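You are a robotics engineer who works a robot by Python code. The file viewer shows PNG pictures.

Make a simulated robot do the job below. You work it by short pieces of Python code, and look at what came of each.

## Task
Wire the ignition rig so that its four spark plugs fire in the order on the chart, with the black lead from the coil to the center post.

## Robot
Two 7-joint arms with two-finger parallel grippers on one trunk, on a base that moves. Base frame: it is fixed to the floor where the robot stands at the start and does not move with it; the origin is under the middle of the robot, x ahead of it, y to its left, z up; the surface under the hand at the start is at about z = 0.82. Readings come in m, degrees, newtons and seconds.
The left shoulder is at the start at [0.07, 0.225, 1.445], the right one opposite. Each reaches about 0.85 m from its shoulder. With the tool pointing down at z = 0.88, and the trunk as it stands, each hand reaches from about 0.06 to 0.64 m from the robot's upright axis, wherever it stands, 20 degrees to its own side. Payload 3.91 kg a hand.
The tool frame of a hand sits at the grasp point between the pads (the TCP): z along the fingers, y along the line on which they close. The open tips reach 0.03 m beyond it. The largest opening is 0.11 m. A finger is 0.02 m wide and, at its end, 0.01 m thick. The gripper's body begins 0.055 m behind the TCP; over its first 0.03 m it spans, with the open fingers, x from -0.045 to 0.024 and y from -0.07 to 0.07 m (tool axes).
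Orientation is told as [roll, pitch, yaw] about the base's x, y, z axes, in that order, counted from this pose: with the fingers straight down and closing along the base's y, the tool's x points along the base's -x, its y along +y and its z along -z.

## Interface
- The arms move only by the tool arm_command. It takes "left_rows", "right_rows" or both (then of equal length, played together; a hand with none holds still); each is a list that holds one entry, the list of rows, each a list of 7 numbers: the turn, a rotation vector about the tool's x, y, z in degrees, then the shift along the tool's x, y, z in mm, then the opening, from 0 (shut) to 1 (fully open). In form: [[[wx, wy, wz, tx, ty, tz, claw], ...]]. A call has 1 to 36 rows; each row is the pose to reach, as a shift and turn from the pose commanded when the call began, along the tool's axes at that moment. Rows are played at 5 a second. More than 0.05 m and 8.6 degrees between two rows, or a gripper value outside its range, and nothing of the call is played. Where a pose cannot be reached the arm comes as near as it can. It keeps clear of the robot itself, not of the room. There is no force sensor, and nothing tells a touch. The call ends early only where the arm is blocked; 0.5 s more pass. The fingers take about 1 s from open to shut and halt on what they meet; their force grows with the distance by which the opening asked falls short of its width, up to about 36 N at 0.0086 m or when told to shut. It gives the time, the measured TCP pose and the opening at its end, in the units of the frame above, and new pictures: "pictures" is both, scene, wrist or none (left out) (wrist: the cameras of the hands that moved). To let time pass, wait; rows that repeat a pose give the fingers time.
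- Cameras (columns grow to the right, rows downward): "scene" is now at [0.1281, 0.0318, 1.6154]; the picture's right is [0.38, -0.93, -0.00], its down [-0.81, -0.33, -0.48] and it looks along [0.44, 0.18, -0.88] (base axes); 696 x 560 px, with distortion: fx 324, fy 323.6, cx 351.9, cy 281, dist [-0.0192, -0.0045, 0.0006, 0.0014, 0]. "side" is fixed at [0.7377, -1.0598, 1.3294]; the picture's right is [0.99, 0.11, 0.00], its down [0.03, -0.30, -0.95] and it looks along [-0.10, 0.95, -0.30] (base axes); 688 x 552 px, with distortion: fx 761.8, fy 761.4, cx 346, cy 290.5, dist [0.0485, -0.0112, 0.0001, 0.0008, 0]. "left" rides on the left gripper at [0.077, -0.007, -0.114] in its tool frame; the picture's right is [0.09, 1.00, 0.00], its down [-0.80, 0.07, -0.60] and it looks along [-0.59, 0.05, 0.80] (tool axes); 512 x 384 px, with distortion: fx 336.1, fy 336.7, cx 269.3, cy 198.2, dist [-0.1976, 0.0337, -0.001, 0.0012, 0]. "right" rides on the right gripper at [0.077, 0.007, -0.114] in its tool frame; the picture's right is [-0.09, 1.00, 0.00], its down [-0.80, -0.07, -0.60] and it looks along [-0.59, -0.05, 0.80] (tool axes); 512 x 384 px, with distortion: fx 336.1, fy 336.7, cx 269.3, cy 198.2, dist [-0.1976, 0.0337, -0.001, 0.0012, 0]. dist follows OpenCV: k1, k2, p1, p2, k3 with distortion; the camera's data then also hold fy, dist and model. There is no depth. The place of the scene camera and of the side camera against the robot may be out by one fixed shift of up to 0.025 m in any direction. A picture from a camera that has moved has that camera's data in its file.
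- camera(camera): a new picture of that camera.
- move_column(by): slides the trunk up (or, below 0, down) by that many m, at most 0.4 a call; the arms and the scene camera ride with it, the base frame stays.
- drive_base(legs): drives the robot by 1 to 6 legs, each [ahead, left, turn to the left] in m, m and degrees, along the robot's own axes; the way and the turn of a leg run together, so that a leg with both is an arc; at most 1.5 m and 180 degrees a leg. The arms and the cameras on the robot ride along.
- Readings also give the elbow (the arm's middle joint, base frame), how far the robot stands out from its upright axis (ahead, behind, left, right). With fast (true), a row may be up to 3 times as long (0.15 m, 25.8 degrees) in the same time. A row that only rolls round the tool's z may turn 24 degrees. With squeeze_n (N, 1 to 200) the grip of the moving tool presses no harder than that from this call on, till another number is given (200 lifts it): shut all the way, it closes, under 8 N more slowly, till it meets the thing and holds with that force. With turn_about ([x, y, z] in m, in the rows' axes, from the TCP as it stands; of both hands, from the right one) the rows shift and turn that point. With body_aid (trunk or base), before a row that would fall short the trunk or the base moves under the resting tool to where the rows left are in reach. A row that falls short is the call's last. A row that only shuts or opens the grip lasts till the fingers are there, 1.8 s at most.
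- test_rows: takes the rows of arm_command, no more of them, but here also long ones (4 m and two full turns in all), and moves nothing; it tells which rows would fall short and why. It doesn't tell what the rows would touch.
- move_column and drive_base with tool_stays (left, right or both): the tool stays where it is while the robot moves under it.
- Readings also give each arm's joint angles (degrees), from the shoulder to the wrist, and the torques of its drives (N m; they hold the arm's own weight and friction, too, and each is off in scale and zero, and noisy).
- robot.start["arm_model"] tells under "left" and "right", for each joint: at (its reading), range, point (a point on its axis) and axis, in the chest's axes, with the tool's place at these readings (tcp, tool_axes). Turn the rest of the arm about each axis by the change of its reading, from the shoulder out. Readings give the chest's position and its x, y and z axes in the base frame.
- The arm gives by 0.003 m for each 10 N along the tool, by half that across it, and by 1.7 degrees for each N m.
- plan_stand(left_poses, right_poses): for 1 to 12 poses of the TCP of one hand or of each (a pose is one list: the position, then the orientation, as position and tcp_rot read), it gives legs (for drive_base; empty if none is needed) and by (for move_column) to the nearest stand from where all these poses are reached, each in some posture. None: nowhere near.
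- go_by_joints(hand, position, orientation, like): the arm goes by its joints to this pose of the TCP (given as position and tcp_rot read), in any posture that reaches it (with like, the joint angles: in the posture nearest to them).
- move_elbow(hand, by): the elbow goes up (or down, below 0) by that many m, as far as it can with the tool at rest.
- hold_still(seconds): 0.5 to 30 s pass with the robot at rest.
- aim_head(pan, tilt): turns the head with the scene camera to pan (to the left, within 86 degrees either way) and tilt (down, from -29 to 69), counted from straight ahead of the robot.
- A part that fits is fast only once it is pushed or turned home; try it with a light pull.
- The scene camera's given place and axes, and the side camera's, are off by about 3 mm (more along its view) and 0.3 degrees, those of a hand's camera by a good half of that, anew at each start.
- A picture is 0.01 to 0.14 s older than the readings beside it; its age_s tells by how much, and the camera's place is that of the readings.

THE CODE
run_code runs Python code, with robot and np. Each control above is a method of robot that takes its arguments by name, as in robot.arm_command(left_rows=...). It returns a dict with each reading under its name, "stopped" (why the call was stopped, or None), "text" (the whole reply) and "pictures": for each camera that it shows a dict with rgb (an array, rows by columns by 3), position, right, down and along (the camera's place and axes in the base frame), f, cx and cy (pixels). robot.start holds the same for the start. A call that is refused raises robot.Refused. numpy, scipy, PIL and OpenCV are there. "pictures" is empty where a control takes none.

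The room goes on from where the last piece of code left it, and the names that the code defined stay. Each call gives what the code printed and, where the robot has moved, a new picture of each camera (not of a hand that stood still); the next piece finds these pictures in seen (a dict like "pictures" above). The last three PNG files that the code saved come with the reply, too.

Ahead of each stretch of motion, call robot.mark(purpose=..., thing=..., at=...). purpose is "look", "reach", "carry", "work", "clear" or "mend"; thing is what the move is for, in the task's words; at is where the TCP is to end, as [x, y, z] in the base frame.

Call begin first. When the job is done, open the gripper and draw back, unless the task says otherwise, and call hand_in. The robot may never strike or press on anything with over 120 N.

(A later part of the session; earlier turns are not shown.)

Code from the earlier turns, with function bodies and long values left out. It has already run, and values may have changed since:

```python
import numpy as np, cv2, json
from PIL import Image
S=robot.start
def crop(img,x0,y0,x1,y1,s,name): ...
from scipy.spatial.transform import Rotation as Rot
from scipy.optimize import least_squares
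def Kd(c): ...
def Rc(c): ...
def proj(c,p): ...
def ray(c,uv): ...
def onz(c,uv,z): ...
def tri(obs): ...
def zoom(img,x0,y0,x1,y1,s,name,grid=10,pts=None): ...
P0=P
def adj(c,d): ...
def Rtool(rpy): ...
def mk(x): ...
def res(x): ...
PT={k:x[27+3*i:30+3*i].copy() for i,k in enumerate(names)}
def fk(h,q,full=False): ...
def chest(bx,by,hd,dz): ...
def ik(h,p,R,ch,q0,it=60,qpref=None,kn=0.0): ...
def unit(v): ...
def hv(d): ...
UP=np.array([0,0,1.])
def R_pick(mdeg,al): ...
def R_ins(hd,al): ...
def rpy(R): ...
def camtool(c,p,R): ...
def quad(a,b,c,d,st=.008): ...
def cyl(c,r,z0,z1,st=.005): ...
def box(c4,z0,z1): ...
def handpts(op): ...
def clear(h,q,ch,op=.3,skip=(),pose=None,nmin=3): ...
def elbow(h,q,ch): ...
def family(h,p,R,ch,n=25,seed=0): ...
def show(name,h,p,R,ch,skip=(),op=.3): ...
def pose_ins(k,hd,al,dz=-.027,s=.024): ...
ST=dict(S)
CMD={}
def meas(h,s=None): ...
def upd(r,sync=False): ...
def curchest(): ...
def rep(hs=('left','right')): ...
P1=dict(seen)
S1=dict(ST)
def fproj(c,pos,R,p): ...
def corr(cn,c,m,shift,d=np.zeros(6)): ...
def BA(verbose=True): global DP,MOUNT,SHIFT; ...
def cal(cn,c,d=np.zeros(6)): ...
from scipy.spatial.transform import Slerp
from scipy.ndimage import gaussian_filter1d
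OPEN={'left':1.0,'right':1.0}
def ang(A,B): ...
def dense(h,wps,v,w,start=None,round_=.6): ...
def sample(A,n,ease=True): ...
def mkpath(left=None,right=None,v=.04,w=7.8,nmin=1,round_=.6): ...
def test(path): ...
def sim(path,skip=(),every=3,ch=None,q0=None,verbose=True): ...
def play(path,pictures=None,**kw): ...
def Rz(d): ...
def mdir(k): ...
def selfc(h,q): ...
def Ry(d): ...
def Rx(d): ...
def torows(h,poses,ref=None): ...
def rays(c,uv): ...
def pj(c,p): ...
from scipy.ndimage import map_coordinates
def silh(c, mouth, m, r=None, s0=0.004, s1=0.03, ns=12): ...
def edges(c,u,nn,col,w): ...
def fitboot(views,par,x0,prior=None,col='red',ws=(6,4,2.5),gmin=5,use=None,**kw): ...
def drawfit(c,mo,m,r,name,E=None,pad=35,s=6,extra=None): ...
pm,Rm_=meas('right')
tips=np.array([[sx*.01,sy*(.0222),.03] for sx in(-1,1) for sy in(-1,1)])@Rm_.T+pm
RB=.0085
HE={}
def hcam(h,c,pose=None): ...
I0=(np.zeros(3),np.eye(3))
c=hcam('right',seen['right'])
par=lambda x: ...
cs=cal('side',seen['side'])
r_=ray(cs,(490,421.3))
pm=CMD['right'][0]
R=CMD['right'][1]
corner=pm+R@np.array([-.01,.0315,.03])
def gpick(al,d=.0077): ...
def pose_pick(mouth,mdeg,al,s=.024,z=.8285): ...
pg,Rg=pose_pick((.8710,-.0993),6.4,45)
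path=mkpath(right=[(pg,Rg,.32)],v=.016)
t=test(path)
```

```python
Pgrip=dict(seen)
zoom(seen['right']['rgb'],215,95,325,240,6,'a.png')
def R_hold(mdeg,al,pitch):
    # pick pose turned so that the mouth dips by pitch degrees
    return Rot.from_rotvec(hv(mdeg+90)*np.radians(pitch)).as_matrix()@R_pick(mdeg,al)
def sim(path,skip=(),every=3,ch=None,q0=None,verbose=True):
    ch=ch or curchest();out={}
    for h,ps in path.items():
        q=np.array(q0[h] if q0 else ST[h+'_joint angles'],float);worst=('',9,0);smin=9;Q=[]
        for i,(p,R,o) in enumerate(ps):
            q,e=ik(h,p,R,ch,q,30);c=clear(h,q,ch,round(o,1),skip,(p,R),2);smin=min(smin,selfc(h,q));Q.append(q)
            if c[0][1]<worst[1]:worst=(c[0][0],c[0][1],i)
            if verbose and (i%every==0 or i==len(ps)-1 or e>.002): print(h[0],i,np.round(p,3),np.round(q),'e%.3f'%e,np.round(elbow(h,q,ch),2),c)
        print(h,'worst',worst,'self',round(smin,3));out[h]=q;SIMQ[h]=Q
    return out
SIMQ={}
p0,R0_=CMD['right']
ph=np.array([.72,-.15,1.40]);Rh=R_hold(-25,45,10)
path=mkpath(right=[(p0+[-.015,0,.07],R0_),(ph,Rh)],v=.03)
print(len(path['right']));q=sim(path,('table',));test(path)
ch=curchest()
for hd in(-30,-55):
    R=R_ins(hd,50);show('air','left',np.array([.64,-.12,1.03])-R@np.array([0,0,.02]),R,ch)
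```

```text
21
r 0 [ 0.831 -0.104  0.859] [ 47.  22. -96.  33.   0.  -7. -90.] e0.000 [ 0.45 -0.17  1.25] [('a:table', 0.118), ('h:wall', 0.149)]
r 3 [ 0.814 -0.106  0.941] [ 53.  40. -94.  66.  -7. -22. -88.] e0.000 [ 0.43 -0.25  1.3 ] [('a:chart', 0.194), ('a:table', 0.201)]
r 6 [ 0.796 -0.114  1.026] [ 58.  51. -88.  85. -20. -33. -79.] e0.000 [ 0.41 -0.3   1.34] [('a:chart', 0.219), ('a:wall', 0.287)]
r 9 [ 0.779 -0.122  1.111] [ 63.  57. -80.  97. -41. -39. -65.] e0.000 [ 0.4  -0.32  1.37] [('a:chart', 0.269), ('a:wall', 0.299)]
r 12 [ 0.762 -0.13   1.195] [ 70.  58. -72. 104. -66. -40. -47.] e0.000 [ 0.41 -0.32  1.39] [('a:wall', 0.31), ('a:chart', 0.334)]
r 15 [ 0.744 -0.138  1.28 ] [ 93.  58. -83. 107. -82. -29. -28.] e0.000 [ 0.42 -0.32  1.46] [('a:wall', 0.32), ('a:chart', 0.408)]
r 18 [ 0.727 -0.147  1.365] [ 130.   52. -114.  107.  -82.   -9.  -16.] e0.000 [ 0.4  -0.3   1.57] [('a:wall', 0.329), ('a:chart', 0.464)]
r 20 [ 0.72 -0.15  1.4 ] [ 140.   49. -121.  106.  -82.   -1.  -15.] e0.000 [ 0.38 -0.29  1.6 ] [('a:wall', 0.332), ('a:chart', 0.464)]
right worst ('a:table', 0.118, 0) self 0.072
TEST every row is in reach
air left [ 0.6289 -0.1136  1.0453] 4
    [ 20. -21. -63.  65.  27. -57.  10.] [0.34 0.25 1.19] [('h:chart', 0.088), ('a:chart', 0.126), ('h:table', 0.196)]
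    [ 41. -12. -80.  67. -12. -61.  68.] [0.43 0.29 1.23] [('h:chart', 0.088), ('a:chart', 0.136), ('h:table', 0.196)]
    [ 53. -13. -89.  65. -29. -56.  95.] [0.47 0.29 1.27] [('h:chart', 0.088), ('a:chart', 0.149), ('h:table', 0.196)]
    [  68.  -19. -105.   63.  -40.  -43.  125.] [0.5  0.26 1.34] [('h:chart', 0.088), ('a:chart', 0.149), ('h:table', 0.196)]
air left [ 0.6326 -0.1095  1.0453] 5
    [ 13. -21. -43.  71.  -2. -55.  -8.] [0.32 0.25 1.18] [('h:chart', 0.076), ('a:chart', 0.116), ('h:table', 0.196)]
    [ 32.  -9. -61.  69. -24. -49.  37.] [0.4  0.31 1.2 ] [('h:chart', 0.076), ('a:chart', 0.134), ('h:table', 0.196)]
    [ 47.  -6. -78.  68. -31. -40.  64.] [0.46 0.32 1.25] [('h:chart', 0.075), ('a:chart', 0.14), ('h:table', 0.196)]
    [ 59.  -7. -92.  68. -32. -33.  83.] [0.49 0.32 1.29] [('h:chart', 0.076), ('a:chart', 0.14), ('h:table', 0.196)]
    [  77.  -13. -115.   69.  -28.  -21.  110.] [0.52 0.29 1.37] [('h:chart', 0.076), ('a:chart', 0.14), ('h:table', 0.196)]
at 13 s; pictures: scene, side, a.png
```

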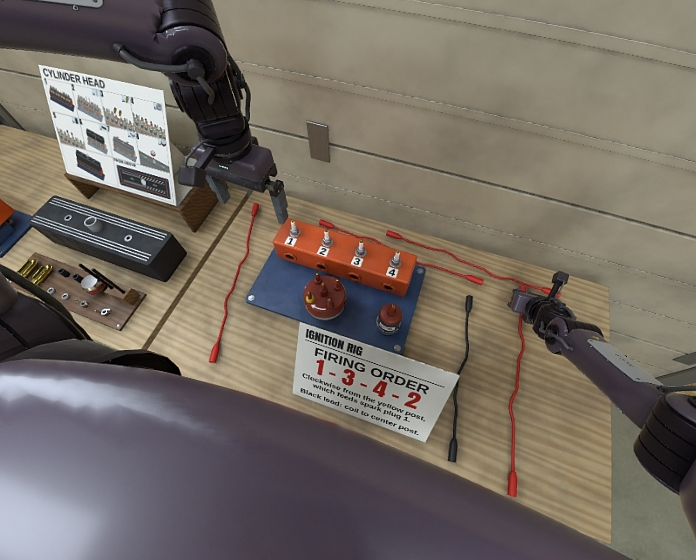

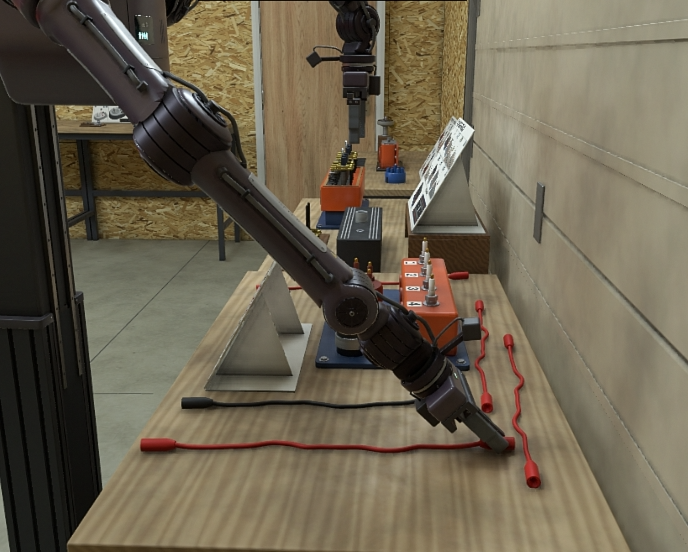

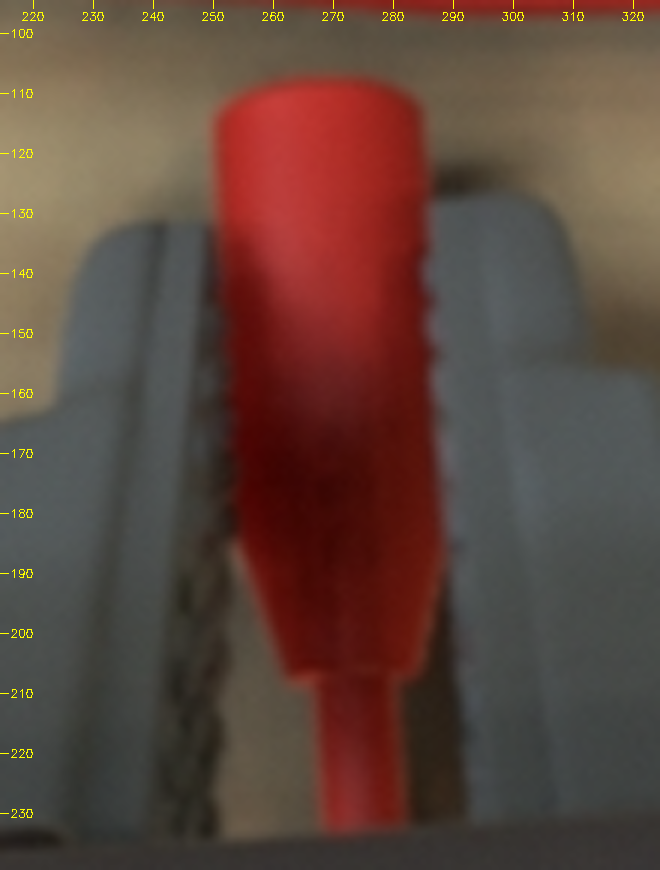

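```python
ph=np.array([.73,-.15,1.35]);Rh=R_hold(-18,45,0)
path=mkpath(right=[(p0+[-.015,0,.07],R0_),(ph,Rh)],v=.028)
q=sim(path,('table',),every=6);t=test(path)
if 'every row' in t:
    robot.mark(purpose='carry',thing='red lead for spark plug 4 (lift so the other boot hangs free)',at=list(ph))
    play(path);rep(['right'])
```

```text
r 0 [ 0.831 -0.104  0.858] [ 47.  22. -96.  33.   0.  -7. -90.] e0.000 [ 0.45 -0.17  1.25] [('a:table', 0.118), ('h:wall', 0.149)]
r 6 [ 0.798 -0.114  1.018] [ 57.  51. -90.  84. -15. -32. -83.] e0.000 [ 0.41 -0.3   1.33] [('a:chart', 0.212), ('a:table', 0.278)]
r 12 [ 0.765 -0.132  1.181] [ 67.  62. -75. 107. -51. -43. -57.] e0.000 [ 0.39 -0.33  1.39] [('a:chart', 0.309), ('a:wall', 0.322)]
r 18 [ 0.732 -0.149  1.341] [110.  61. -94. 114. -82. -28. -23.] e0.000 [ 0.39 -0.33  1.5 ] [('a:wall', 0.35), ('a:chart', 0.442)]
r 19 [ 0.73 -0.15  1.35] [114.  61. -97. 114. -82. -26. -22.] e0.000 [ 0.39 -0.33  1.51] [('a:wall', 0.351), ('a:chart', 0.451)]
right worst ('a:table', 0.118, 0) self 0.069
TEST every row is in reach
t 17.6 base [0.1699, 0.151, 0.2] chest [0.1758, 0.152, 1.4456]
right [0.7266, -0.1506, 1.3514] [0.1, 45.1, 161.9] open 0.0156 q [111.3, 62.0, -92.8, 115.5, -84.7, -26.7, -21.7] elbow [0.388, -0.328, 1.5008] cmd-meas mm [ 3.4  0.6 -1.4]
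at 18 s; pictures: scene, right, side
```

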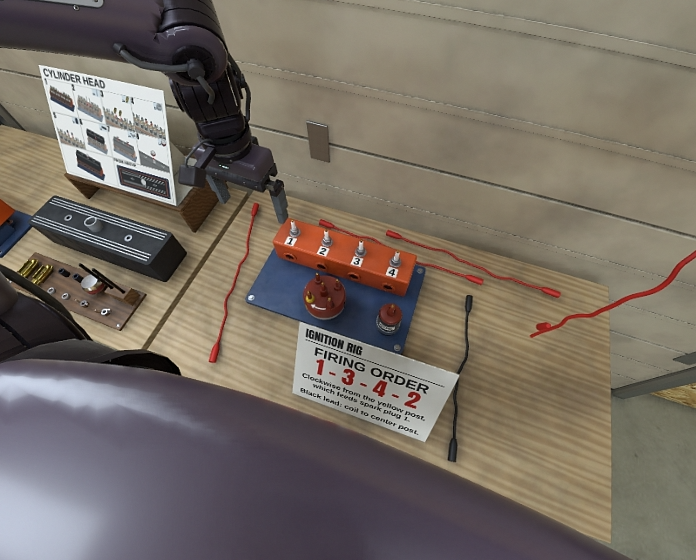

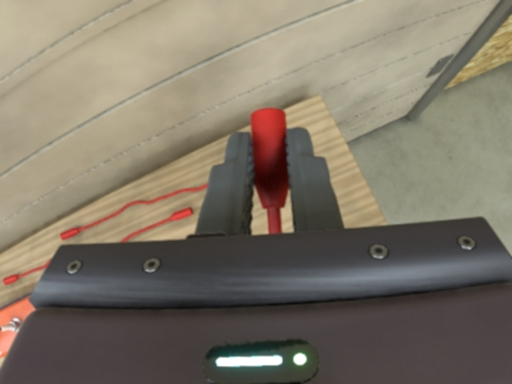

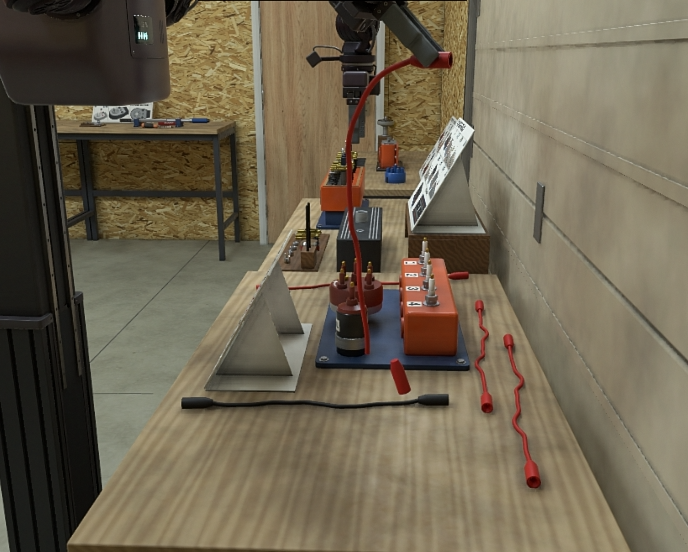

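```python
ims=[]
for i in range(8):
    r=robot.camera(camera='side');pc=r['pictures']['side'];print(r.get('time'),pc['age_s']);ims.append(pc['rgb'][30:440,290:470])
    if i<7: upd(robot.hold_still(seconds=.5))
Image.fromarray(np.hstack(ims)).save('a.png')
```

```text
None 0.079
None 0.091
None 0.092
None 0.084
None 0.076
None 0.077
None 0.069
None 0.081
at 24 s; pictures: scene, side, a.png
```

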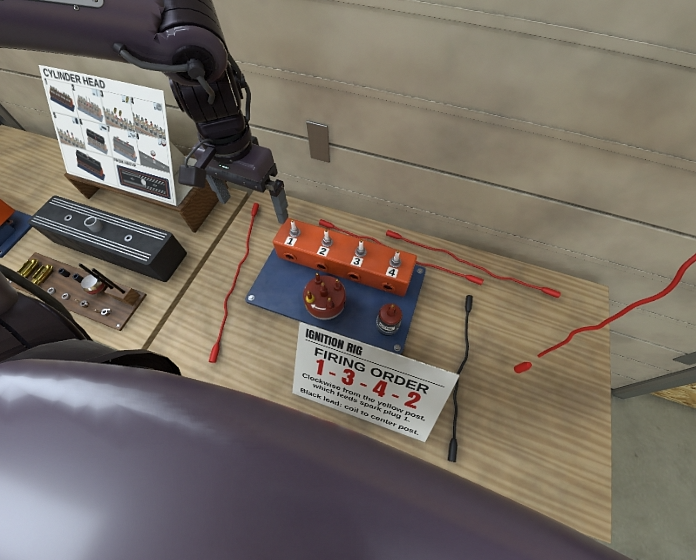

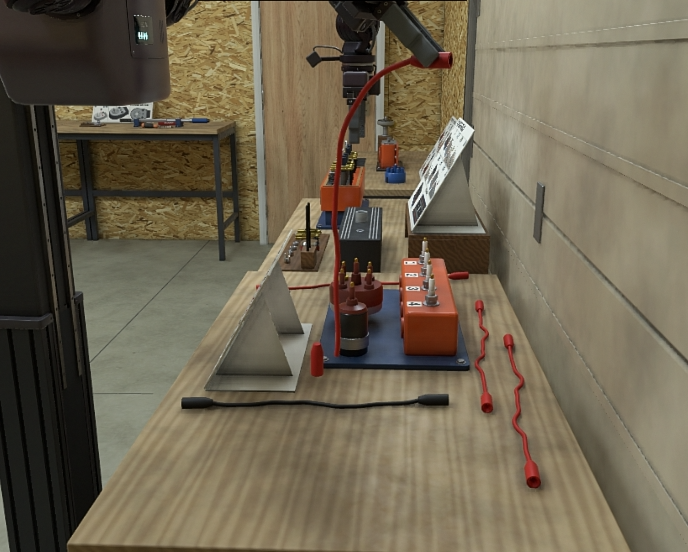

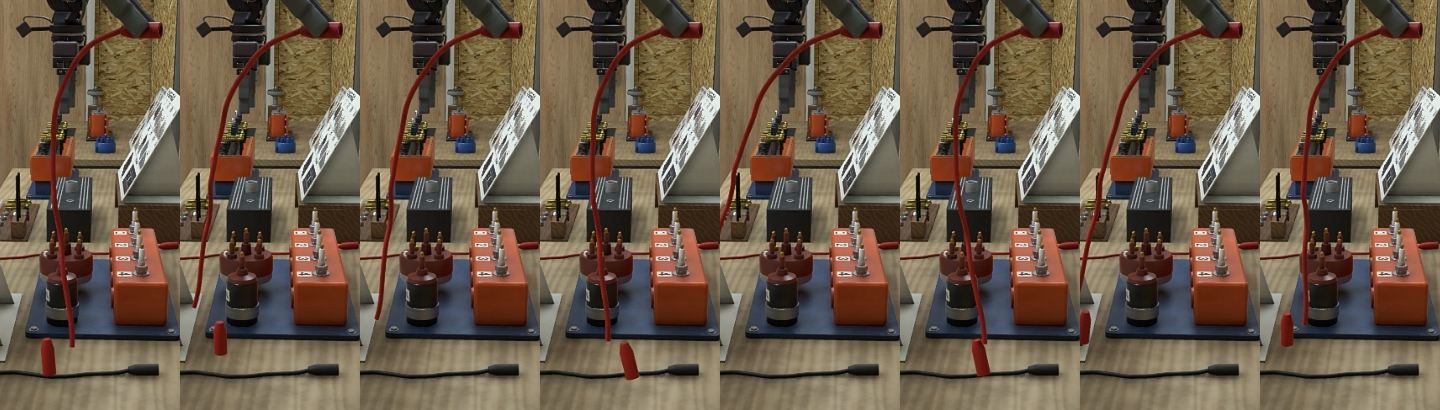

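```python
CMD['left']=(np.array([.5985,.4935,1.2010]),Rtool([-.1,.1,0]))
Rl=R_ins(-60,50);pl=np.array([.575,0.02,1.12])
path=mkpath(left=[(np.array([.60,.25,1.19]),Slerp([0,1],Rot.from_matrix([CMD['left'][1],Rl]))(.5).as_matrix(),.8),(pl,Rl,.6)])
sim(path,every=2);test(path)
ch=curchest();show('pre','left',pl,Rl,ch)
```

```text
l 0 [0.599 0.481 1.2  ] [-36. 126.  24. 115. -60.  18. 137.] e0.000 [0.36 0.61 1.58] [('a:wall', 0.326), ('h:table', 0.35)]
l 2 [0.599 0.406 1.197] [-40. 129.  30. 122. -53.  13. 141.] e0.000 [0.38 0.6  1.59] [('a:chart', 0.332), ('h:table', 0.343)]
l 4 [0.6   0.329 1.194] [-45. 135.  37. 126. -46.   7. 143.] e0.000 [0.41 0.58 1.59] [('a:chart', 0.317), ('h:table', 0.337)]
l 6 [0.599 0.251 1.188] [-52. 144.  43. 127. -39.  -0. 144.] e0.000 [0.44 0.54 1.59] [('a:chart', 0.302), ('h:table', 0.331)]
l 8 [0.592 0.177 1.168] [-64. 145.  53. 126. -37. -11. 136.] e0.016 [0.47 0.53 1.55] [('h:chart', 0.143), ('a:chart', 0.276)]
l 9 [0.588 0.14  1.157] [-64. 145.  51. 128. -30. -13. 130.] e0.041 [0.47 0.53 1.55] [('h:chart', 0.129), ('a:chart', 0.268)]
l 10 [0.584 0.103 1.145] [-64. 145.  49. 129. -24. -14. 123.] e0.068 [0.47 0.53 1.55] [('h:chart', 0.115), ('a:chart', 0.263)]
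l 11 [0.58  0.066 1.134] [-64. 145.  48. 129. -19. -14. 117.] e0.097 [0.47 0.53 1.55] [('h:chart', 0.104), ('a:chart', 0.261)]
l 12 [0.576 0.032 1.124] [-64. 145.  47. 130. -15. -14. 112.] e0.125 [0.47 0.53 1.55] [('h:chart', 0.102), ('a:chart', 0.261)]
l 13 [0.575 0.02  1.12 ] [-64. 145.  47. 130. -14. -14. 110.] e0.135 [0.47 0.53 1.55] [('h:chart', 0.104), ('a:chart', 0.262)]
left worst ('h:chart', 0.102, 12) self 0.091
TEST left hand would fall short: row 9, 10, 11, 12, 13, 14 (row 9: joint 1, 2 at its end (1 is at the shoulder); short by 0.01 m and 1.0 degrees; another posture of the arm reaches the last pose; with body_aid the robot looks for a place from which the rows are in reach)
pre left [0.575 0.02  1.12 ] 6
    [  2.  -7. -31. 107. -50. -71.  23.] [0.27 0.33 1.15] [('h:chart', 0.107), ('a:chart', 0.159), ('a:coil', 0.245)]
    [ 11.   1. -37. 106. -58. -65.  41.] [0.31 0.37 1.16] [('h:chart', 0.107), ('a:chart', 0.148), ('a:coil', 0.253)]
    [-13. -21. -34. 110.  10. -76. -47.] [0.19 0.26 1.17] [('h:chart', 0.107), ('a:chart', 0.184), ('h:table', 0.271)]
    [ 24.  10. -48. 106. -59. -56.  59.] [0.37 0.41 1.18] [('h:chart', 0.107), ('a:chart', 0.132), ('a:Y', 0.238)]
    [ 57.  21. -81. 108. -48. -39.  88.] [0.48 0.46 1.29] [('h:chart', 0.107), ('a:chart', 0.198), ('h:table', 0.271)]
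    [  76.   19. -100.  109.  -38.  -32.  101.] [0.52 0.46 1.37] [('h:chart', 0.107), ('a:chart', 0.198), ('h:table', 0.271)]
at 26 s; pictures: scene, side
```

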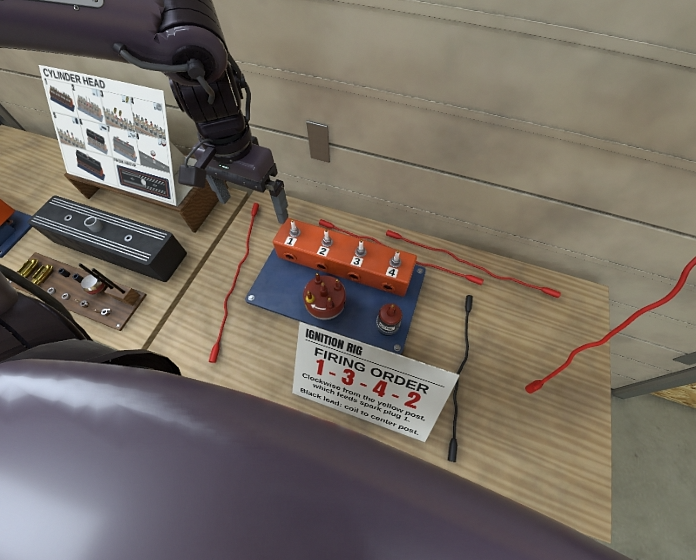

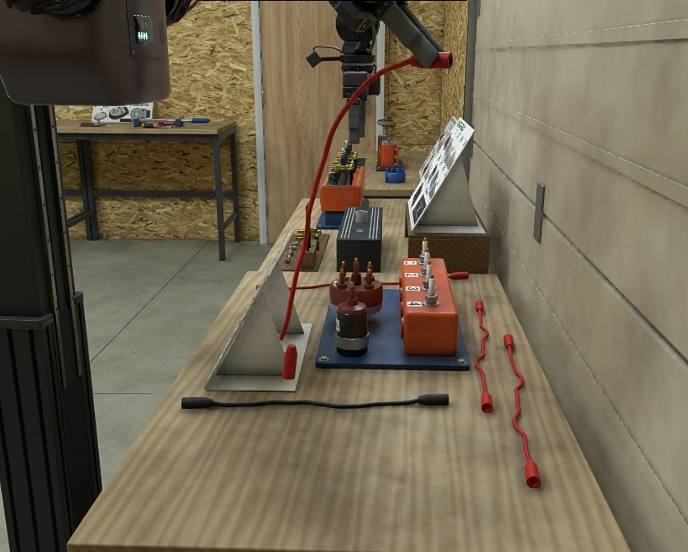

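```python
def jsim(h,q1,ch=None,n=12,op=1.):
    ch=ch or curchest();q0=np.array(ST[h+'_joint angles'])
    for t in np.linspace(0,1,n):
        q=q0+(q1-q0)*t;p,R,_,_=fk(h,q);print(np.round(ch[1]@p+ch[0],3),np.round(elbow(h,q,ch),2),clear(h,q,ch,op,nmin=2))
pl=np.array([.565,0.06,1.12])
q1,e=ik('left',pl,Rl,ch,[57,21,-81,108,-48,-39,88]);print(q1,e);jsim('left',q1)
```

```text
[ 56.0924  29.0734 -81.062  114.7093 -47.2156 -37.9783  86.701 ] 2.4621503216274823e-05
[0.593 0.49  1.207] [0.36 0.61 1.58] [('a:wall', 0.329), ('h:table', 0.356)]
[0.59  0.529 1.196] [0.32 0.64 1.56] [('h:table', 0.343), ('a:wall', 0.346)]
[0.583 0.548 1.174] [0.29 0.66 1.53] [('h:table', 0.317), ('a:poster', 0.328)]
[0.58  0.545 1.146] [0.27 0.67 1.49] [('h:table', 0.285), ('a:poster', 0.314)]
[0.581 0.52  1.116] [0.26 0.67 1.44] [('h:table', 0.251), ('a:chart', 0.289)]
[0.589 0.475 1.09 ] [0.26 0.67 1.4 ] [('h:C', 0.12), ('h:chart', 0.129)]
[0.599 0.414 1.073] [0.28 0.66 1.35] [('h:FL', 0.095), ('h:Y', 0.096)]
[0.608 0.341 1.067] [0.31 0.64 1.32] [('h:C', 0.058), ('h:FL', 0.072)]
[0.612 0.263 1.073] [0.35 0.61 1.3 ] [('h:FR', 0.089), ('h:C', 0.098)]
[0.606 0.187 1.088] [0.39 0.58 1.28] [('h:coil', 0.085), ('h:chart', 0.096)]
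[0.59  0.118 1.105] [0.43 0.54 1.28] [('h:chart', 0.085), ('h:coil', 0.12)]
[0.565 0.06  1.12 ] [0.47 0.5  1.3 ] [('h:chart', 0.083), ('a:chart', 0.197)]
at 26 s; pictures: none, as the robot has not moved
```

```python
pl=np.array([.565,0.05,1.14])
q1,e=ik('left',pl,Rl,ch,q1)
robot.mark(purpose='reach',thing='red lead for spark plug 4 (hanging boot)',at=[.60,-.09,.98])
r=upd(robot.go_by_joints(hand='left',position=list(map(float,pl)),orientation=list(map(float,rpy(Rl))),like=list(map(float,q1))))
CMD['left']=(pl.copy(),Rl.copy());print(r['text'][-200:]);rep()
def strip(n=6,dt=.13,box=(240,250,420,440),name='a.png',cam='side'):
    import time;ims=[]
    for i in range(n):
        pc=robot.camera(camera=cam)['pictures'][cam];ims.append(pc['rgb'][box[1]:box[3],box[0]:box[2]]);time.sleep(dt)
    Image.fromarray(np.hstack(ims)).save(name)
strip(8)
```

```text
0.2]
stands out: [0.588, 0.265, 0.404, 0.55]
chest position: [0.1761, 0.1506, 1.4434]
chest axes: [[1.0, -0.0004, -0.0038], [0.0004, 1.0, 0.0011], [0.0038, -0.0011, 1.0]]
head pan, tilt: [22.3, 61.3]
t 30.8 base [0.1699, 0.151, 0.2] chest [0.1761, 0.1506, 1.4434]
left [0.5644, 0.0496, 1.1382] [-0.2, -39.9, -59.9] open 0.1098 q [55.9, 26.0, -76.6, 115.7, -54.7, -39.7, 91.8] elbow [0.4748, 0.4894, 1.2899] cmd-meas mm [0.6 0.4 1.8]
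right [0.7269, -0.1532, 1.3514] [0.2, 44.9, 161.9] open 0.0156 q [111.6, 62.0, -92.9, 115.4, -84.8, -26.5, -21.7] elbow [0.388, -0.328, 1.5008] cmd-meas mm [ 3.1  3.2 -1.4]
at 32 s; pictures: scene, left, side, a.png
```

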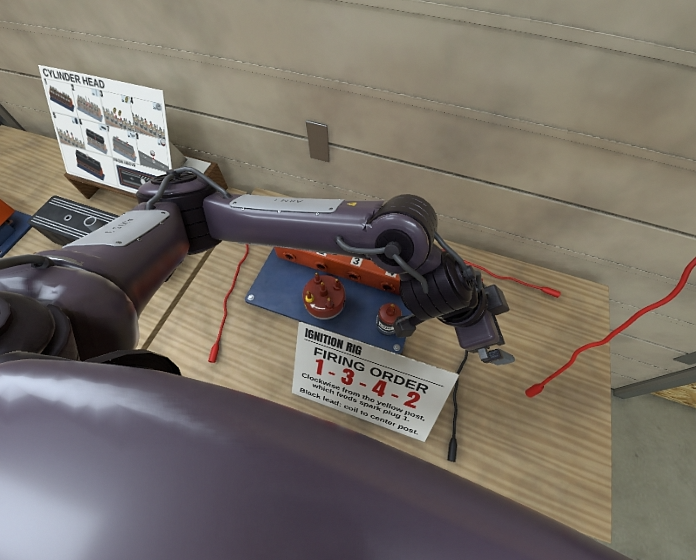

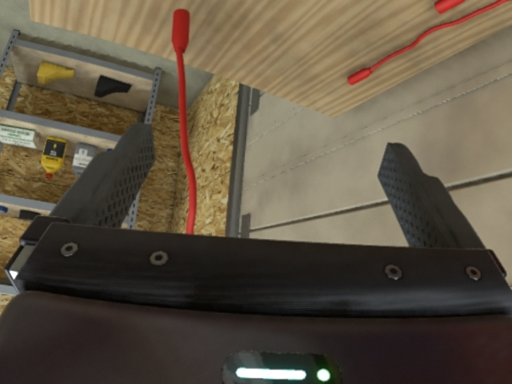

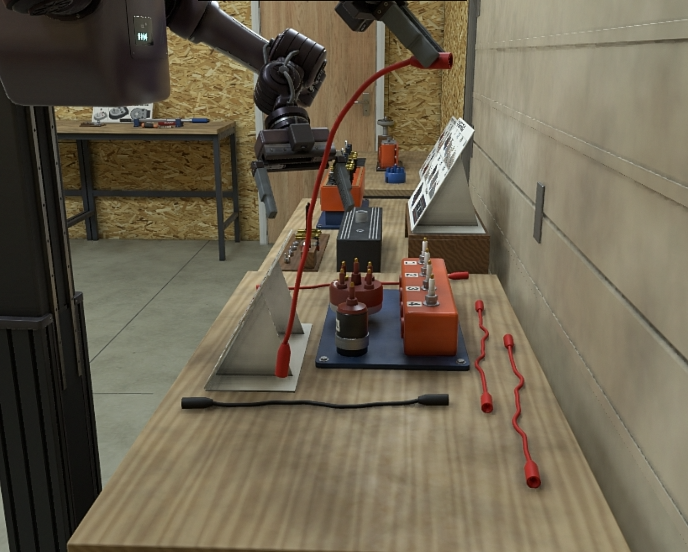

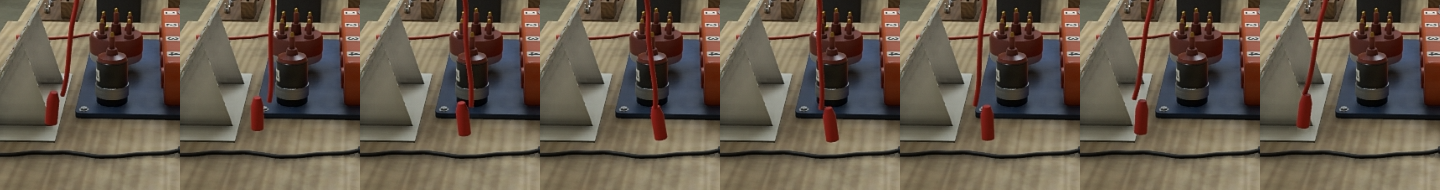

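```python
import time
BG=P1['side']['rgb'].astype(float)
def redblob(pc,box,bg=None):
    im=pc['rgb'].astype(float);m=(im[...,0]>2.2*im[...,1])&(im[...,0]>2.2*im[...,2])&(im[...,0]>70)&(im[...,1]<1.35*im[...,2]+4)
    if bg is not None:m&=np.abs(im-bg).sum(2)>45
    mm=np.zeros_like(m);mm[box[1]:box[3],box[0]:box[2]]=m[box[1]:box[3],box[0]:box[2]]
    d=cv2.distanceTransform(mm.astype(np.uint8),cv2.DIST_L2,5);yy,xx=np.nonzero(d>=.75*d.max())
    return np.array([xx.mean(),yy.mean()]),d.max()
T0=time.time();log=[]
for i in range(14):
    a=time.time();r=robot.camera(camera='side');b=time.time();pc=r['pictures']['side']
    log.append((a-T0,b-T0,pc['age_s'],*redblob(pc,(240,335,420,400),BG)[0]));time.sleep(.1)
print(r['text'],list(r));print(np.array(log))
```

```text
taken ['stopped', 'text', 'taken', 'pictures']
[[  0.       3.5098   0.083  347.     363.6957]
 [  3.8179   5.3328   0.066  338.4545 366.8788]
 [  5.4925   6.83     0.089  318.4444 366.0444]
 [  6.9839   8.4094   0.088  293.8571 364.5   ]
 [  8.5613   9.7177   0.088  287.     359.    ]
 [  9.8685  10.5641   0.088  287.2857 358.7857]
 [ 10.7167  11.5928   0.088  286.3636 363.4545]
 [ 11.7445  12.4138   0.088  287.35   360.2   ]
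 [ 12.5832  13.4215   0.088  286.7273 361.3636]
 [ 13.5764  14.1967   0.088  286.6923 362.4615]
 [ 14.3414  15.1608   0.088  287.5217 359.1739]
 [ 15.3277  15.9704   0.088  286.7143 361.5714]
 [ 16.1217  16.7755   0.088  287.7647 357.    ]
 [ 16.9348  17.5262   0.088  287.5714 358.7143]]
at 35 s; pictures: none, as the robot has not moved
```

```python
raw=[]
for i in range(8):
    r=upd(robot.hold_still(seconds=[.5,.7,.6,.8,.5,.7,.6,.5][i]));pc=robot.camera(camera='side')['pictures']['side'];raw.append((r['time'],pc))
log=np.array([(t,pc['age_s'],*redblob(pc,(240,335,420,400),BG)[0]) for t,pc in raw]);print(log)
def fitsin(t,y):
    best=None
    for T in np.arange(.8,1.4,.002):
        A=np.c_[np.ones(len(t)),np.cos(2*np.pi*t/T),np.sin(2*np.pi*t/T)];c_,*_=np.linalg.lstsq(A,y,rcond=None);e=np.abs(A@c_-y).mean()
        if best is None or e<best[0]:best=(e,T,c_)
    return best
print(fitsin(log[:,0]-log[:,1],log[:,2]))
```

```text
[[ 35.6      0.093  324.5128 365.8974]
 [ 36.4      0.084  305.5185 361.2593]
 [ 37.       0.076  316.1818 368.3636]
 [ 37.9      0.076  305.1481 362.2963]
 [ 38.5      0.088  307.8333 364.6667]
 [ 39.2      0.079  322.25   361.1875]
 [ 39.9      0.071  303.     359.4286]
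 [ 40.5      0.072  336.     366.0417]]
(np.float64(4.506277859193119), np.float64(1.2700000000000005), array([312.1375,  11.3778,  -4.8835]))
at 40 s; pictures: scene, side
```

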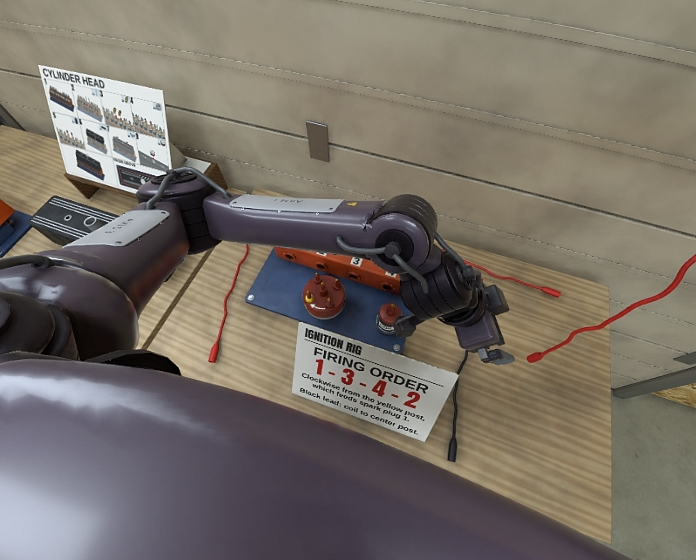

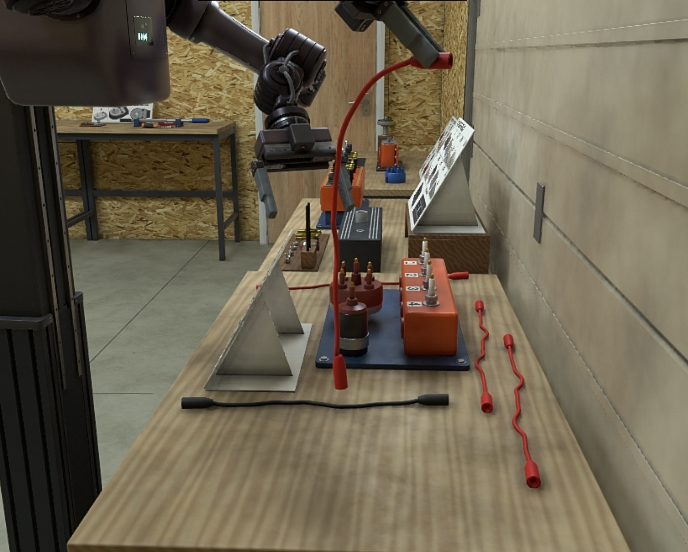

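```python
cs=cal('side',seen['side']);cc=cal('scene',seen['scene'])
b,e=tri([(cs,(340,379)),(cc,(534,357.5))]);print(b,e)
b0=cs['position']+ray(cs,(318,374))*((b[1]+.008-cs['position'][1])/ray(cs,(318,374))[1]);print('centre',b0)
ch=curchest()
for sh in([0,0,0],[.03,0,.03],[0,0,.06]):
  for hd in(-45,-60,-80):
    R=R_ins(hd,50);p=b0+sh+[0,0,.008]-R@np.array([0,0,.02]);q,e=ik('left',p,R,ch,ST['left_joint angles']);print(sh,hd,np.round(q),round(e,4),clear('left',q,ch,.6))
```

```text
[ 0.6317 -0.1214  0.9211] [array([ 0.3, -0.1]), array([-0. ,  0.2])]
centre [ 0.6003 -0.1134  0.9234]
[0, 0, 0] -45 [ 44.  -9. -97.  61. -13. -40.  74.] 0.0002 [('h:chart', 0.023), ('a:chart', 0.046), ('h:table', 0.097)]
[0, 0, 0] -60 [ 45.  -6. -94.  60. -19. -28.  63.] 0.0002 [('h:chart', 0.021), ('a:chart', 0.039), ('h:table', 0.097)]
[0, 0, 0] -80 [ 50.  -8. -93.  53. -30. -10.  50.] 0.0 [('h:chart', 0.05), ('a:chart', 0.056), ('h:table', 0.097)]
[0.03, 0, 0.03] -45 [ 47.  -9. -92.  61. -18. -40.  75.] 0.0001 [('h:chart', 0.03), ('a:chart', 0.075), ('h:table', 0.127)]
[0.03, 0, 0.03] -60 [ 49.  -6. -90.  60. -24. -28.  64.] 0.0001 [('h:chart', 0.031), ('a:chart', 0.076), ('h:table', 0.127)]
[0.03, 0, 0.03] -80 [ 53.  -8. -90.  51. -34.  -9.  51.] 0.0 [('h:chart', 0.078), ('a:chart', 0.098), ('h:table', 0.127)]
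[0, 0, 0.06] -45 [ 49.  -6. -93.  72. -22. -47.  80.] 0.0 [('h:chart', 0.035), ('a:chart', 0.098), ('h:table', 0.157)]
[0, 0, 0.06] -60 [ 50.  -3. -90.  71. -27. -34.  69.] 0.0 [('h:chart', 0.028), ('a:chart', 0.093), ('h:table', 0.157)]
[0, 0, 0.06] -80 [ 54.  -4. -88.  65. -36. -16.  56.] 0.0001 [('h:chart', 0.054), ('a:chart', 0.105), ('h:table', 0.157)]
at 40 s; pictures: none, as the robot has not moved
```

```python
def smooth(h,p,R,n,o=None):
    p0,R0_=CMD[h];s=Slerp([0,1],Rot.from_matrix([R0_,R]));u=np.arange(1,n+1)/n;u=u-np.sin(2*np.pi*u)/(2*np.pi)
    o=OPEN[h] if o is None else o
    return [(p0+(np.array(p)-p0)*a,s(min(a,1)).as_matrix(),float(OPEN[h]+(o-OPEN[h])*min(a,1))) for a in u]
ph=np.array([.765,-.15,1.44])
path={'right':smooth('right',ph,Rh,12)}
sim(path,every=4);t=test(path)
if 'every row' in t:
    robot.mark(purpose='carry',thing='red lead for spark plug 4 (raise the hanging boot clear of the chart)',at=list(ph))
    play(path);upd(robot.hold_still(seconds=12));rep(['right']);strip(8,.1,(290,230,400,360))
```

```text
r 0 [ 0.73 -0.15  1.35] [115.  60. -98. 114. -82. -26. -22.] e0.000 [ 0.39 -0.33  1.51] [('a:wall', 0.351), ('a:chart', 0.451)]
r 4 [ 0.742 -0.15   1.38 ] [ 122.   57. -102.  110.  -82.  -21.  -23.] e0.000 [ 0.39 -0.32  1.53] [('a:wall', 0.34), ('a:chart', 0.463)]
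r 8 [ 0.762 -0.15   1.432] [ 129.   52. -105.  102.  -82.  -14.  -26.] e0.000 [ 0.4  -0.3   1.57] [('a:wall', 0.32), ('a:chart', 0.463)]
r 11 [ 0.765 -0.15   1.44 ] [ 130.   51. -106.  100.  -82.  -13.  -27.] e0.000 [ 0.4  -0.3   1.57] [('a:wall', 0.316), ('a:chart', 0.463)]
right worst ('a:wall', 0.316, 11) self 0.082
TEST every row is in reach
t 57.8 base [0.1699, 0.151, 0.2] chest [0.1757, 0.1502, 1.445]
right [0.7641, -0.1505, 1.44] [0.2, 44.9, 161.9] open 0.0156 q [139.7, 50.2, -117.5, 103.0, -77.0, -9.2, -24.5] elbow [0.3766, -0.2907, 1.5986] cmd-meas mm [0.9 0.5 0. ]
at 58 s; pictures: scene, right, side, a.png
```

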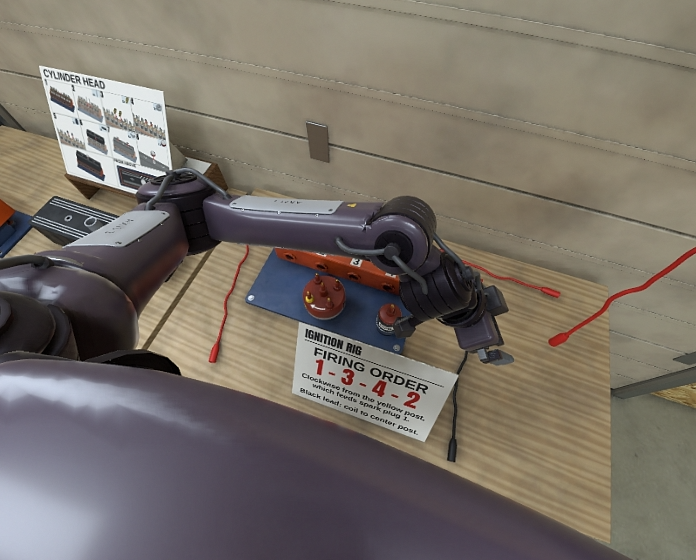

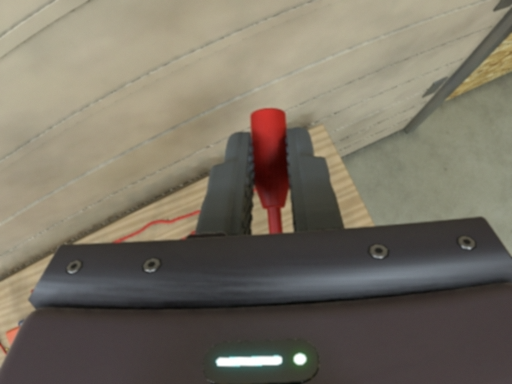

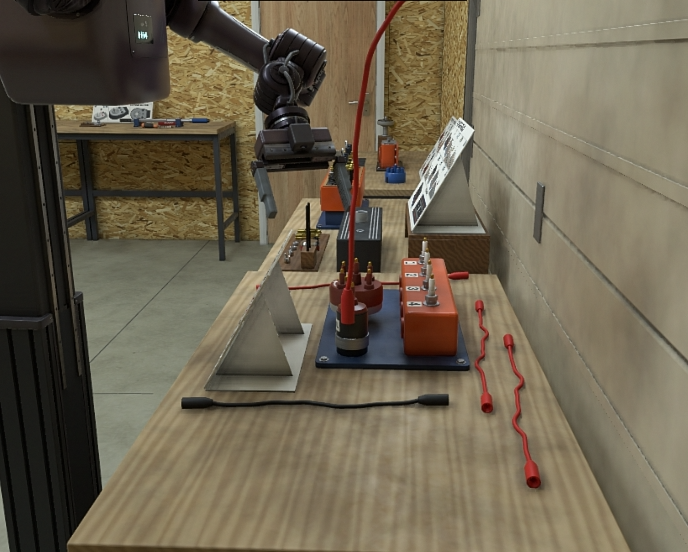

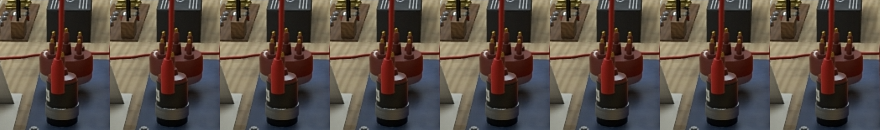

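```python
def snap(*cs): return {c:robot.camera(camera=c)['pictures'][c] for c in cs}
V=snap('side','scene','left')
cs=cal('side',V['side']);cc=cal('scene',V['scene']);cl=hcam('left',V['left'])
b,e=tri([(cs,(348,321)),(cc,(554,342))]);print(b,e)
def par5(x): return np.array(x[:3]),unit([x[3],x[4],-1]),RB
xx,D=fitboot([cs,cc,cl],par5,[*b,0,0],np.array([.01,.01,.01,.2,.2]),col='red',ws=(6,4,2.5,2))
ims=[drawfit(c,*par5(xx),None,pad=30,s=6) for c in(cs,cc,cl)]
def hcat(ims,name):
    H=max(i.shape[0] for i in ims);Image.fromarray(np.hstack([np.pad(i,((0,H-i.shape[0]),(0,6),(0,0))) for i in ims])).save(name)
hcat(ims,'a.png');Image.fromarray(V['left']['rgb']).save('b.png')
```

```text
[ 0.6421 -0.1201  1.0035] [array([-0.,  0.]), array([ 0., -0.])]
fit [ 0.6412 -0.1178  1.0016  0.0004  0.0012] n [31, 31, 31] med res px 0.24
at 58 s; pictures: a.png, b.png
```

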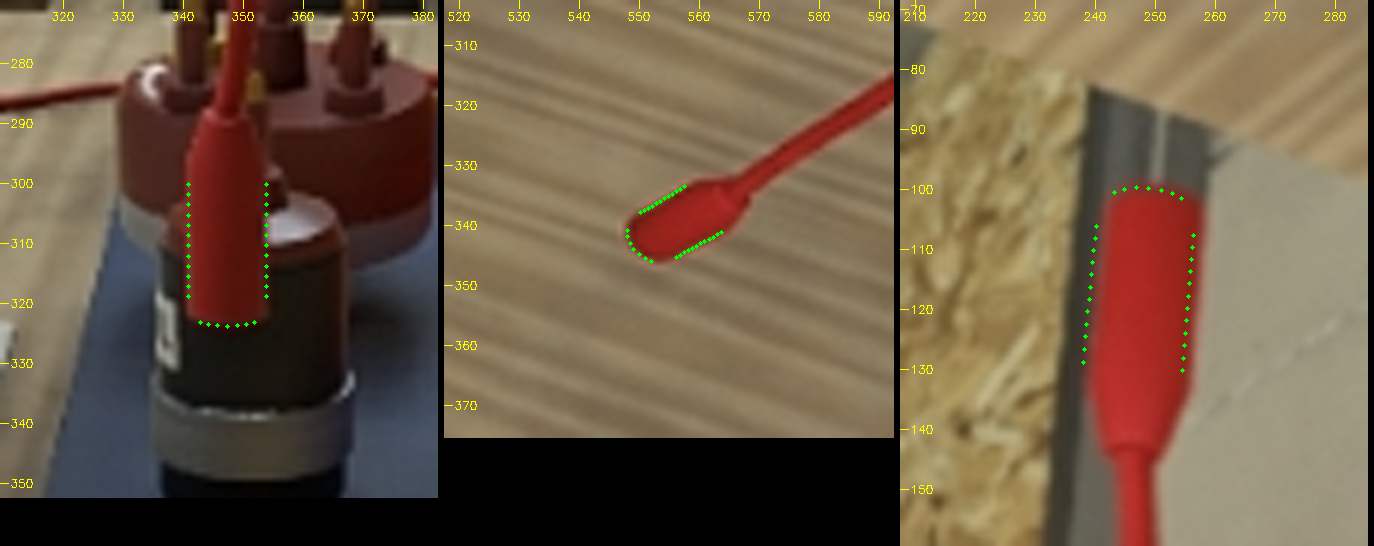

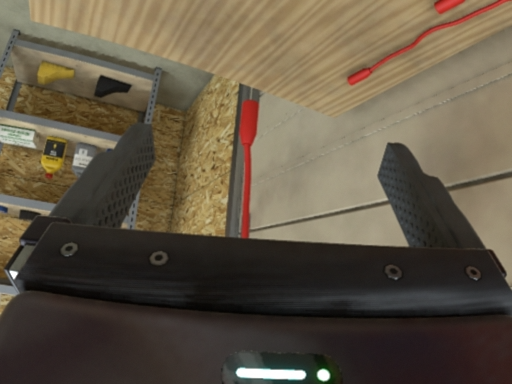

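```python
GA=np.array([-.002,0,.022]);SA=.025
mo=np.array([.6420,-.1180,1.002]);Rl=R_ins(-60,50)
pg=mo+UP*SA-Rl@GA
path=mkpath(left=[(pg-hv(-60)*.06+UP*.012,Rl,.5),(pg,Rl,.42)],v=.025)
sim(path,every=4);t=test(path)
if 'every row' in t:
    robot.mark(purpose='reach',thing='red lead for spark plug 4 (hanging boot)',at=list(pg))
    play(path);rep(['left'])
    V=snap('side','scene','left');cs=cal('side',V['side']);cc=cal('scene',V['scene']);cl=hcam('left',V['left'])
    xx,D=fitboot([cl],par5,[*mo,0,0],np.array([.01,.01,.01,.03,.03]),ws=(10,6,3,2));print('in tool',Rl.T@(xx[:3]-pg),'want',GA+Rl.T@(-UP*SA))
    hcat([drawfit(c,*par5(xx),None,pad=45,s=4) for c in(cs,cc,cl)],'a.png')
```

```text
l 0 [0.567 0.044 1.135] [ 55.  25. -77. 114. -52. -39.  89.] e0.000 [0.47 0.48 1.29] [('h:chart', 0.103), ('a:chart', 0.212)]
l 4 [ 0.593 -0.024  1.078] [ 54.  13. -83.  95. -40. -38.  78.] e0.000 [0.48 0.42 1.27] [('h:chart', 0.091), ('a:chart', 0.158)]
l 8 [ 0.63  -0.098  1.044] [ 54.  -3. -86.  70. -34. -32.  72.] e0.000 [0.48 0.34 1.27] [('h:chart', 0.07), ('a:chart', 0.137)]
l 9 [ 0.634 -0.104  1.043] [ 55.  -5. -86.  68. -34. -31.  71.] e0.000 [0.48 0.33 1.27] [('h:chart', 0.073), ('a:chart', 0.139)]
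left worst ('h:chart', 0.069, 7) self 0.086
TEST every row is in reach
t 60.9 base [0.1699, 0.151, 0.2] chest [0.1766, 0.1482, 1.4452]
left [0.6336, -0.1039, 1.0413] [0.0, -40.0, -60.2] open 0.0463 q [54.0, -4.4, -85.3, 69.1, -33.5, -32.4, 70.6] elbow [0.48, 0.3345, 1.272] cmd-meas mm [ 0.6 -0.5  1.3]
fit [ 0.638  -0.1112  1.0038  0.0046  0.0194] n [31] med res px 0.09
in tool [ 0.019  -0.      0.0347] want [0.0141 0.     0.0412]
at 61 s; pictures: scene, left, side, a.png
```

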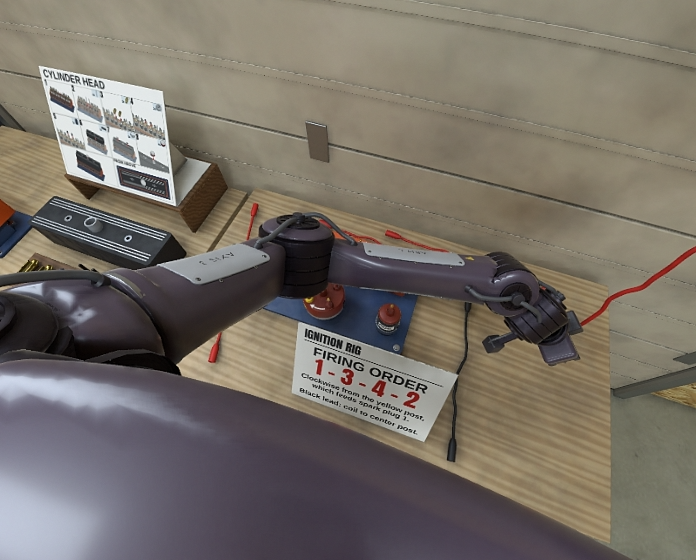

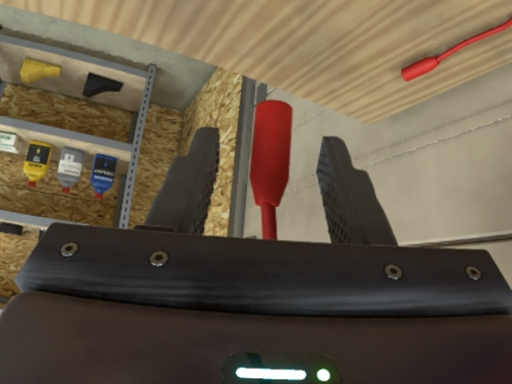

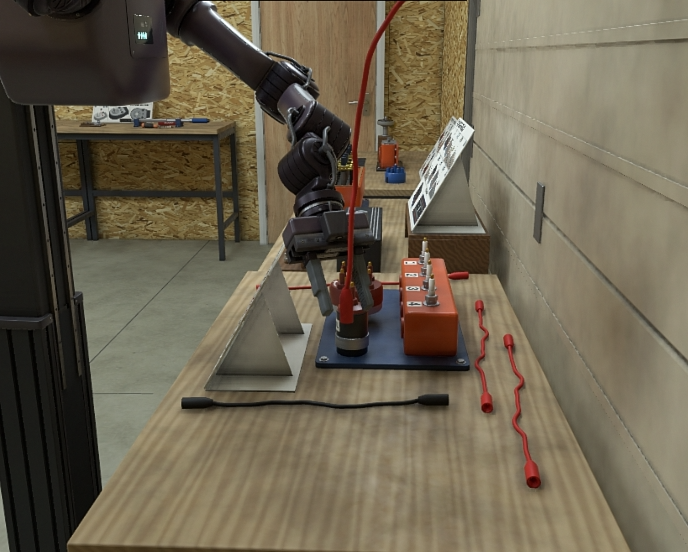

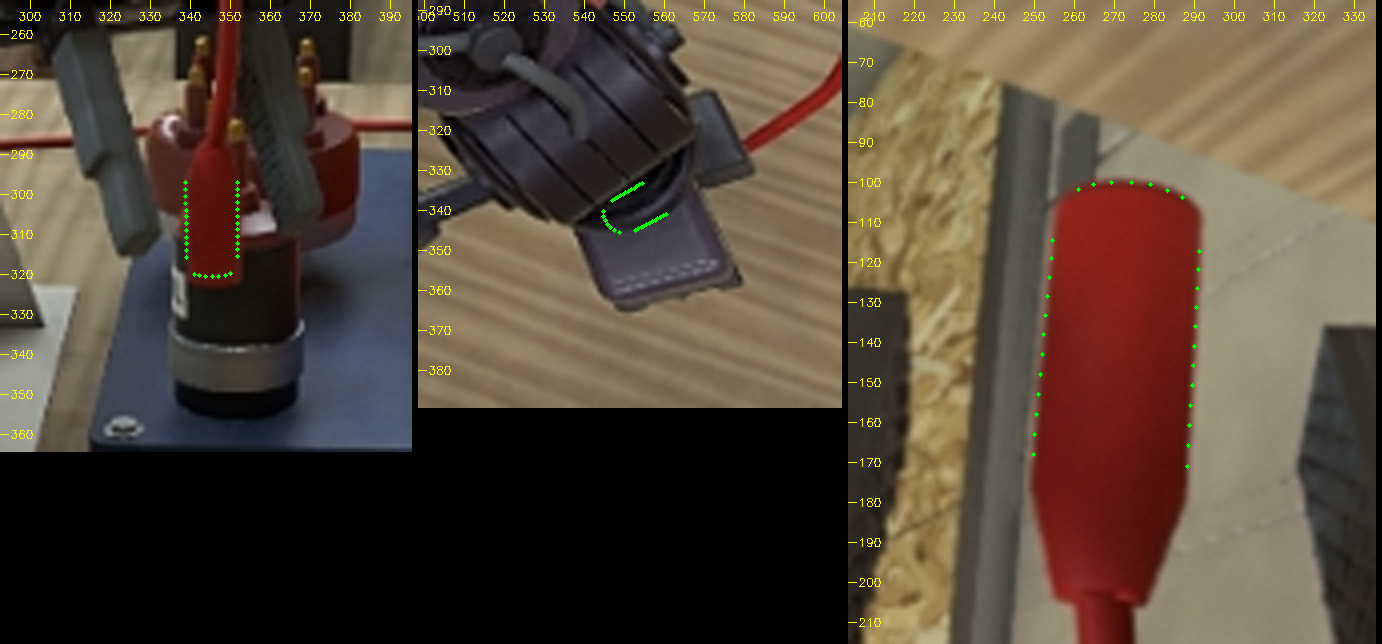

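```python
for i in range(7):
    V=snap('left');cl=hcam('left',V['left'])
    xx,D=fitboot([cl],par5,[*xx[:3],0,0],np.array([.01,.01,.01,.03,.03]),ws=(10,6,3,2));d=xx[:3]-mo;print('  depth',round(d@hv(-60)*1000,1),'lat',round(d@hv(30)*1000,1),'z',round(d[2]*1000,1))
    time.sleep(.1)
```

```text
fit [ 0.6381 -0.1113  1.0036  0.0019  0.0244] n [31] med res px 0.05
  depth -7.7 lat -0.0 z 1.6
fit [ 0.638  -0.1111  1.0038  0.0046  0.0225] n [31] med res px 0.07
  depth -8.0 lat -0.0 z 1.8
fit [ 0.638  -0.111   1.0038  0.0037  0.025 ] n [31] med res px 0.09
  depth -8.0 lat -0.0 z 1.8
fit [ 0.638  -0.1111  1.0038  0.003   0.0216] n [31] med res px 0.09
  depth -8.0 lat -0.0 z 1.8
fit [ 0.638  -0.1112  1.0038  0.006   0.0202] n [31] med res px 0.08
  depth -7.9 lat -0.0 z 1.8
fit [ 0.638  -0.1111  1.0038  0.0035  0.025 ] n [31] med res px 0.09
  depth -7.9 lat -0.0 z 1.8
fit [ 0.6379 -0.111   1.0039  0.0042  0.0211] n [31] med res px 0.09
  depth -8.1 lat -0.0 z 1.9
at 61 s; pictures: none, as the robot has not moved
```

```python
V=snap('side','left');cs=cal('side',V['side']);cl=hcam('left',V['left'])
p,R=CMD['left'];g=.0243
tips=np.array([[sx*.01,sy*yy,.03] for sx in(-1,1) for sy in(-1,1) for yy in(g,g+.0085)])@R.T+p
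x1,D=fitboot([cs],par5,[*mo,0,0],np.array([.01,.0001,.01,.03,.0001]),ws=(3,2))
def par6(x): return np.array(x[:3]),unit([x[3],x[4],-1]),x[5]
x2,D=fitboot([cs,cl],par6,[*xx[:3],0,0,RB],np.array([.01,.01,.01,.03,.03,.0003]),ws=(3,2,2))
im=zoom(V['side']['rgb'],300,270,385,335,14,'a.png',pts=np.vstack([pj(cs,tips),silh(cs,*par6(x2))[0]]))
```

```text
fit [ 0.6392 -0.118   1.0024  0.007   0.    ] n [31] med res px 0.13
fit [ 0.6389 -0.1125  1.0029  0.0077  0.0168  0.0086] n [31, 31] med res px 0.11
at 61 s; pictures: a.png
```

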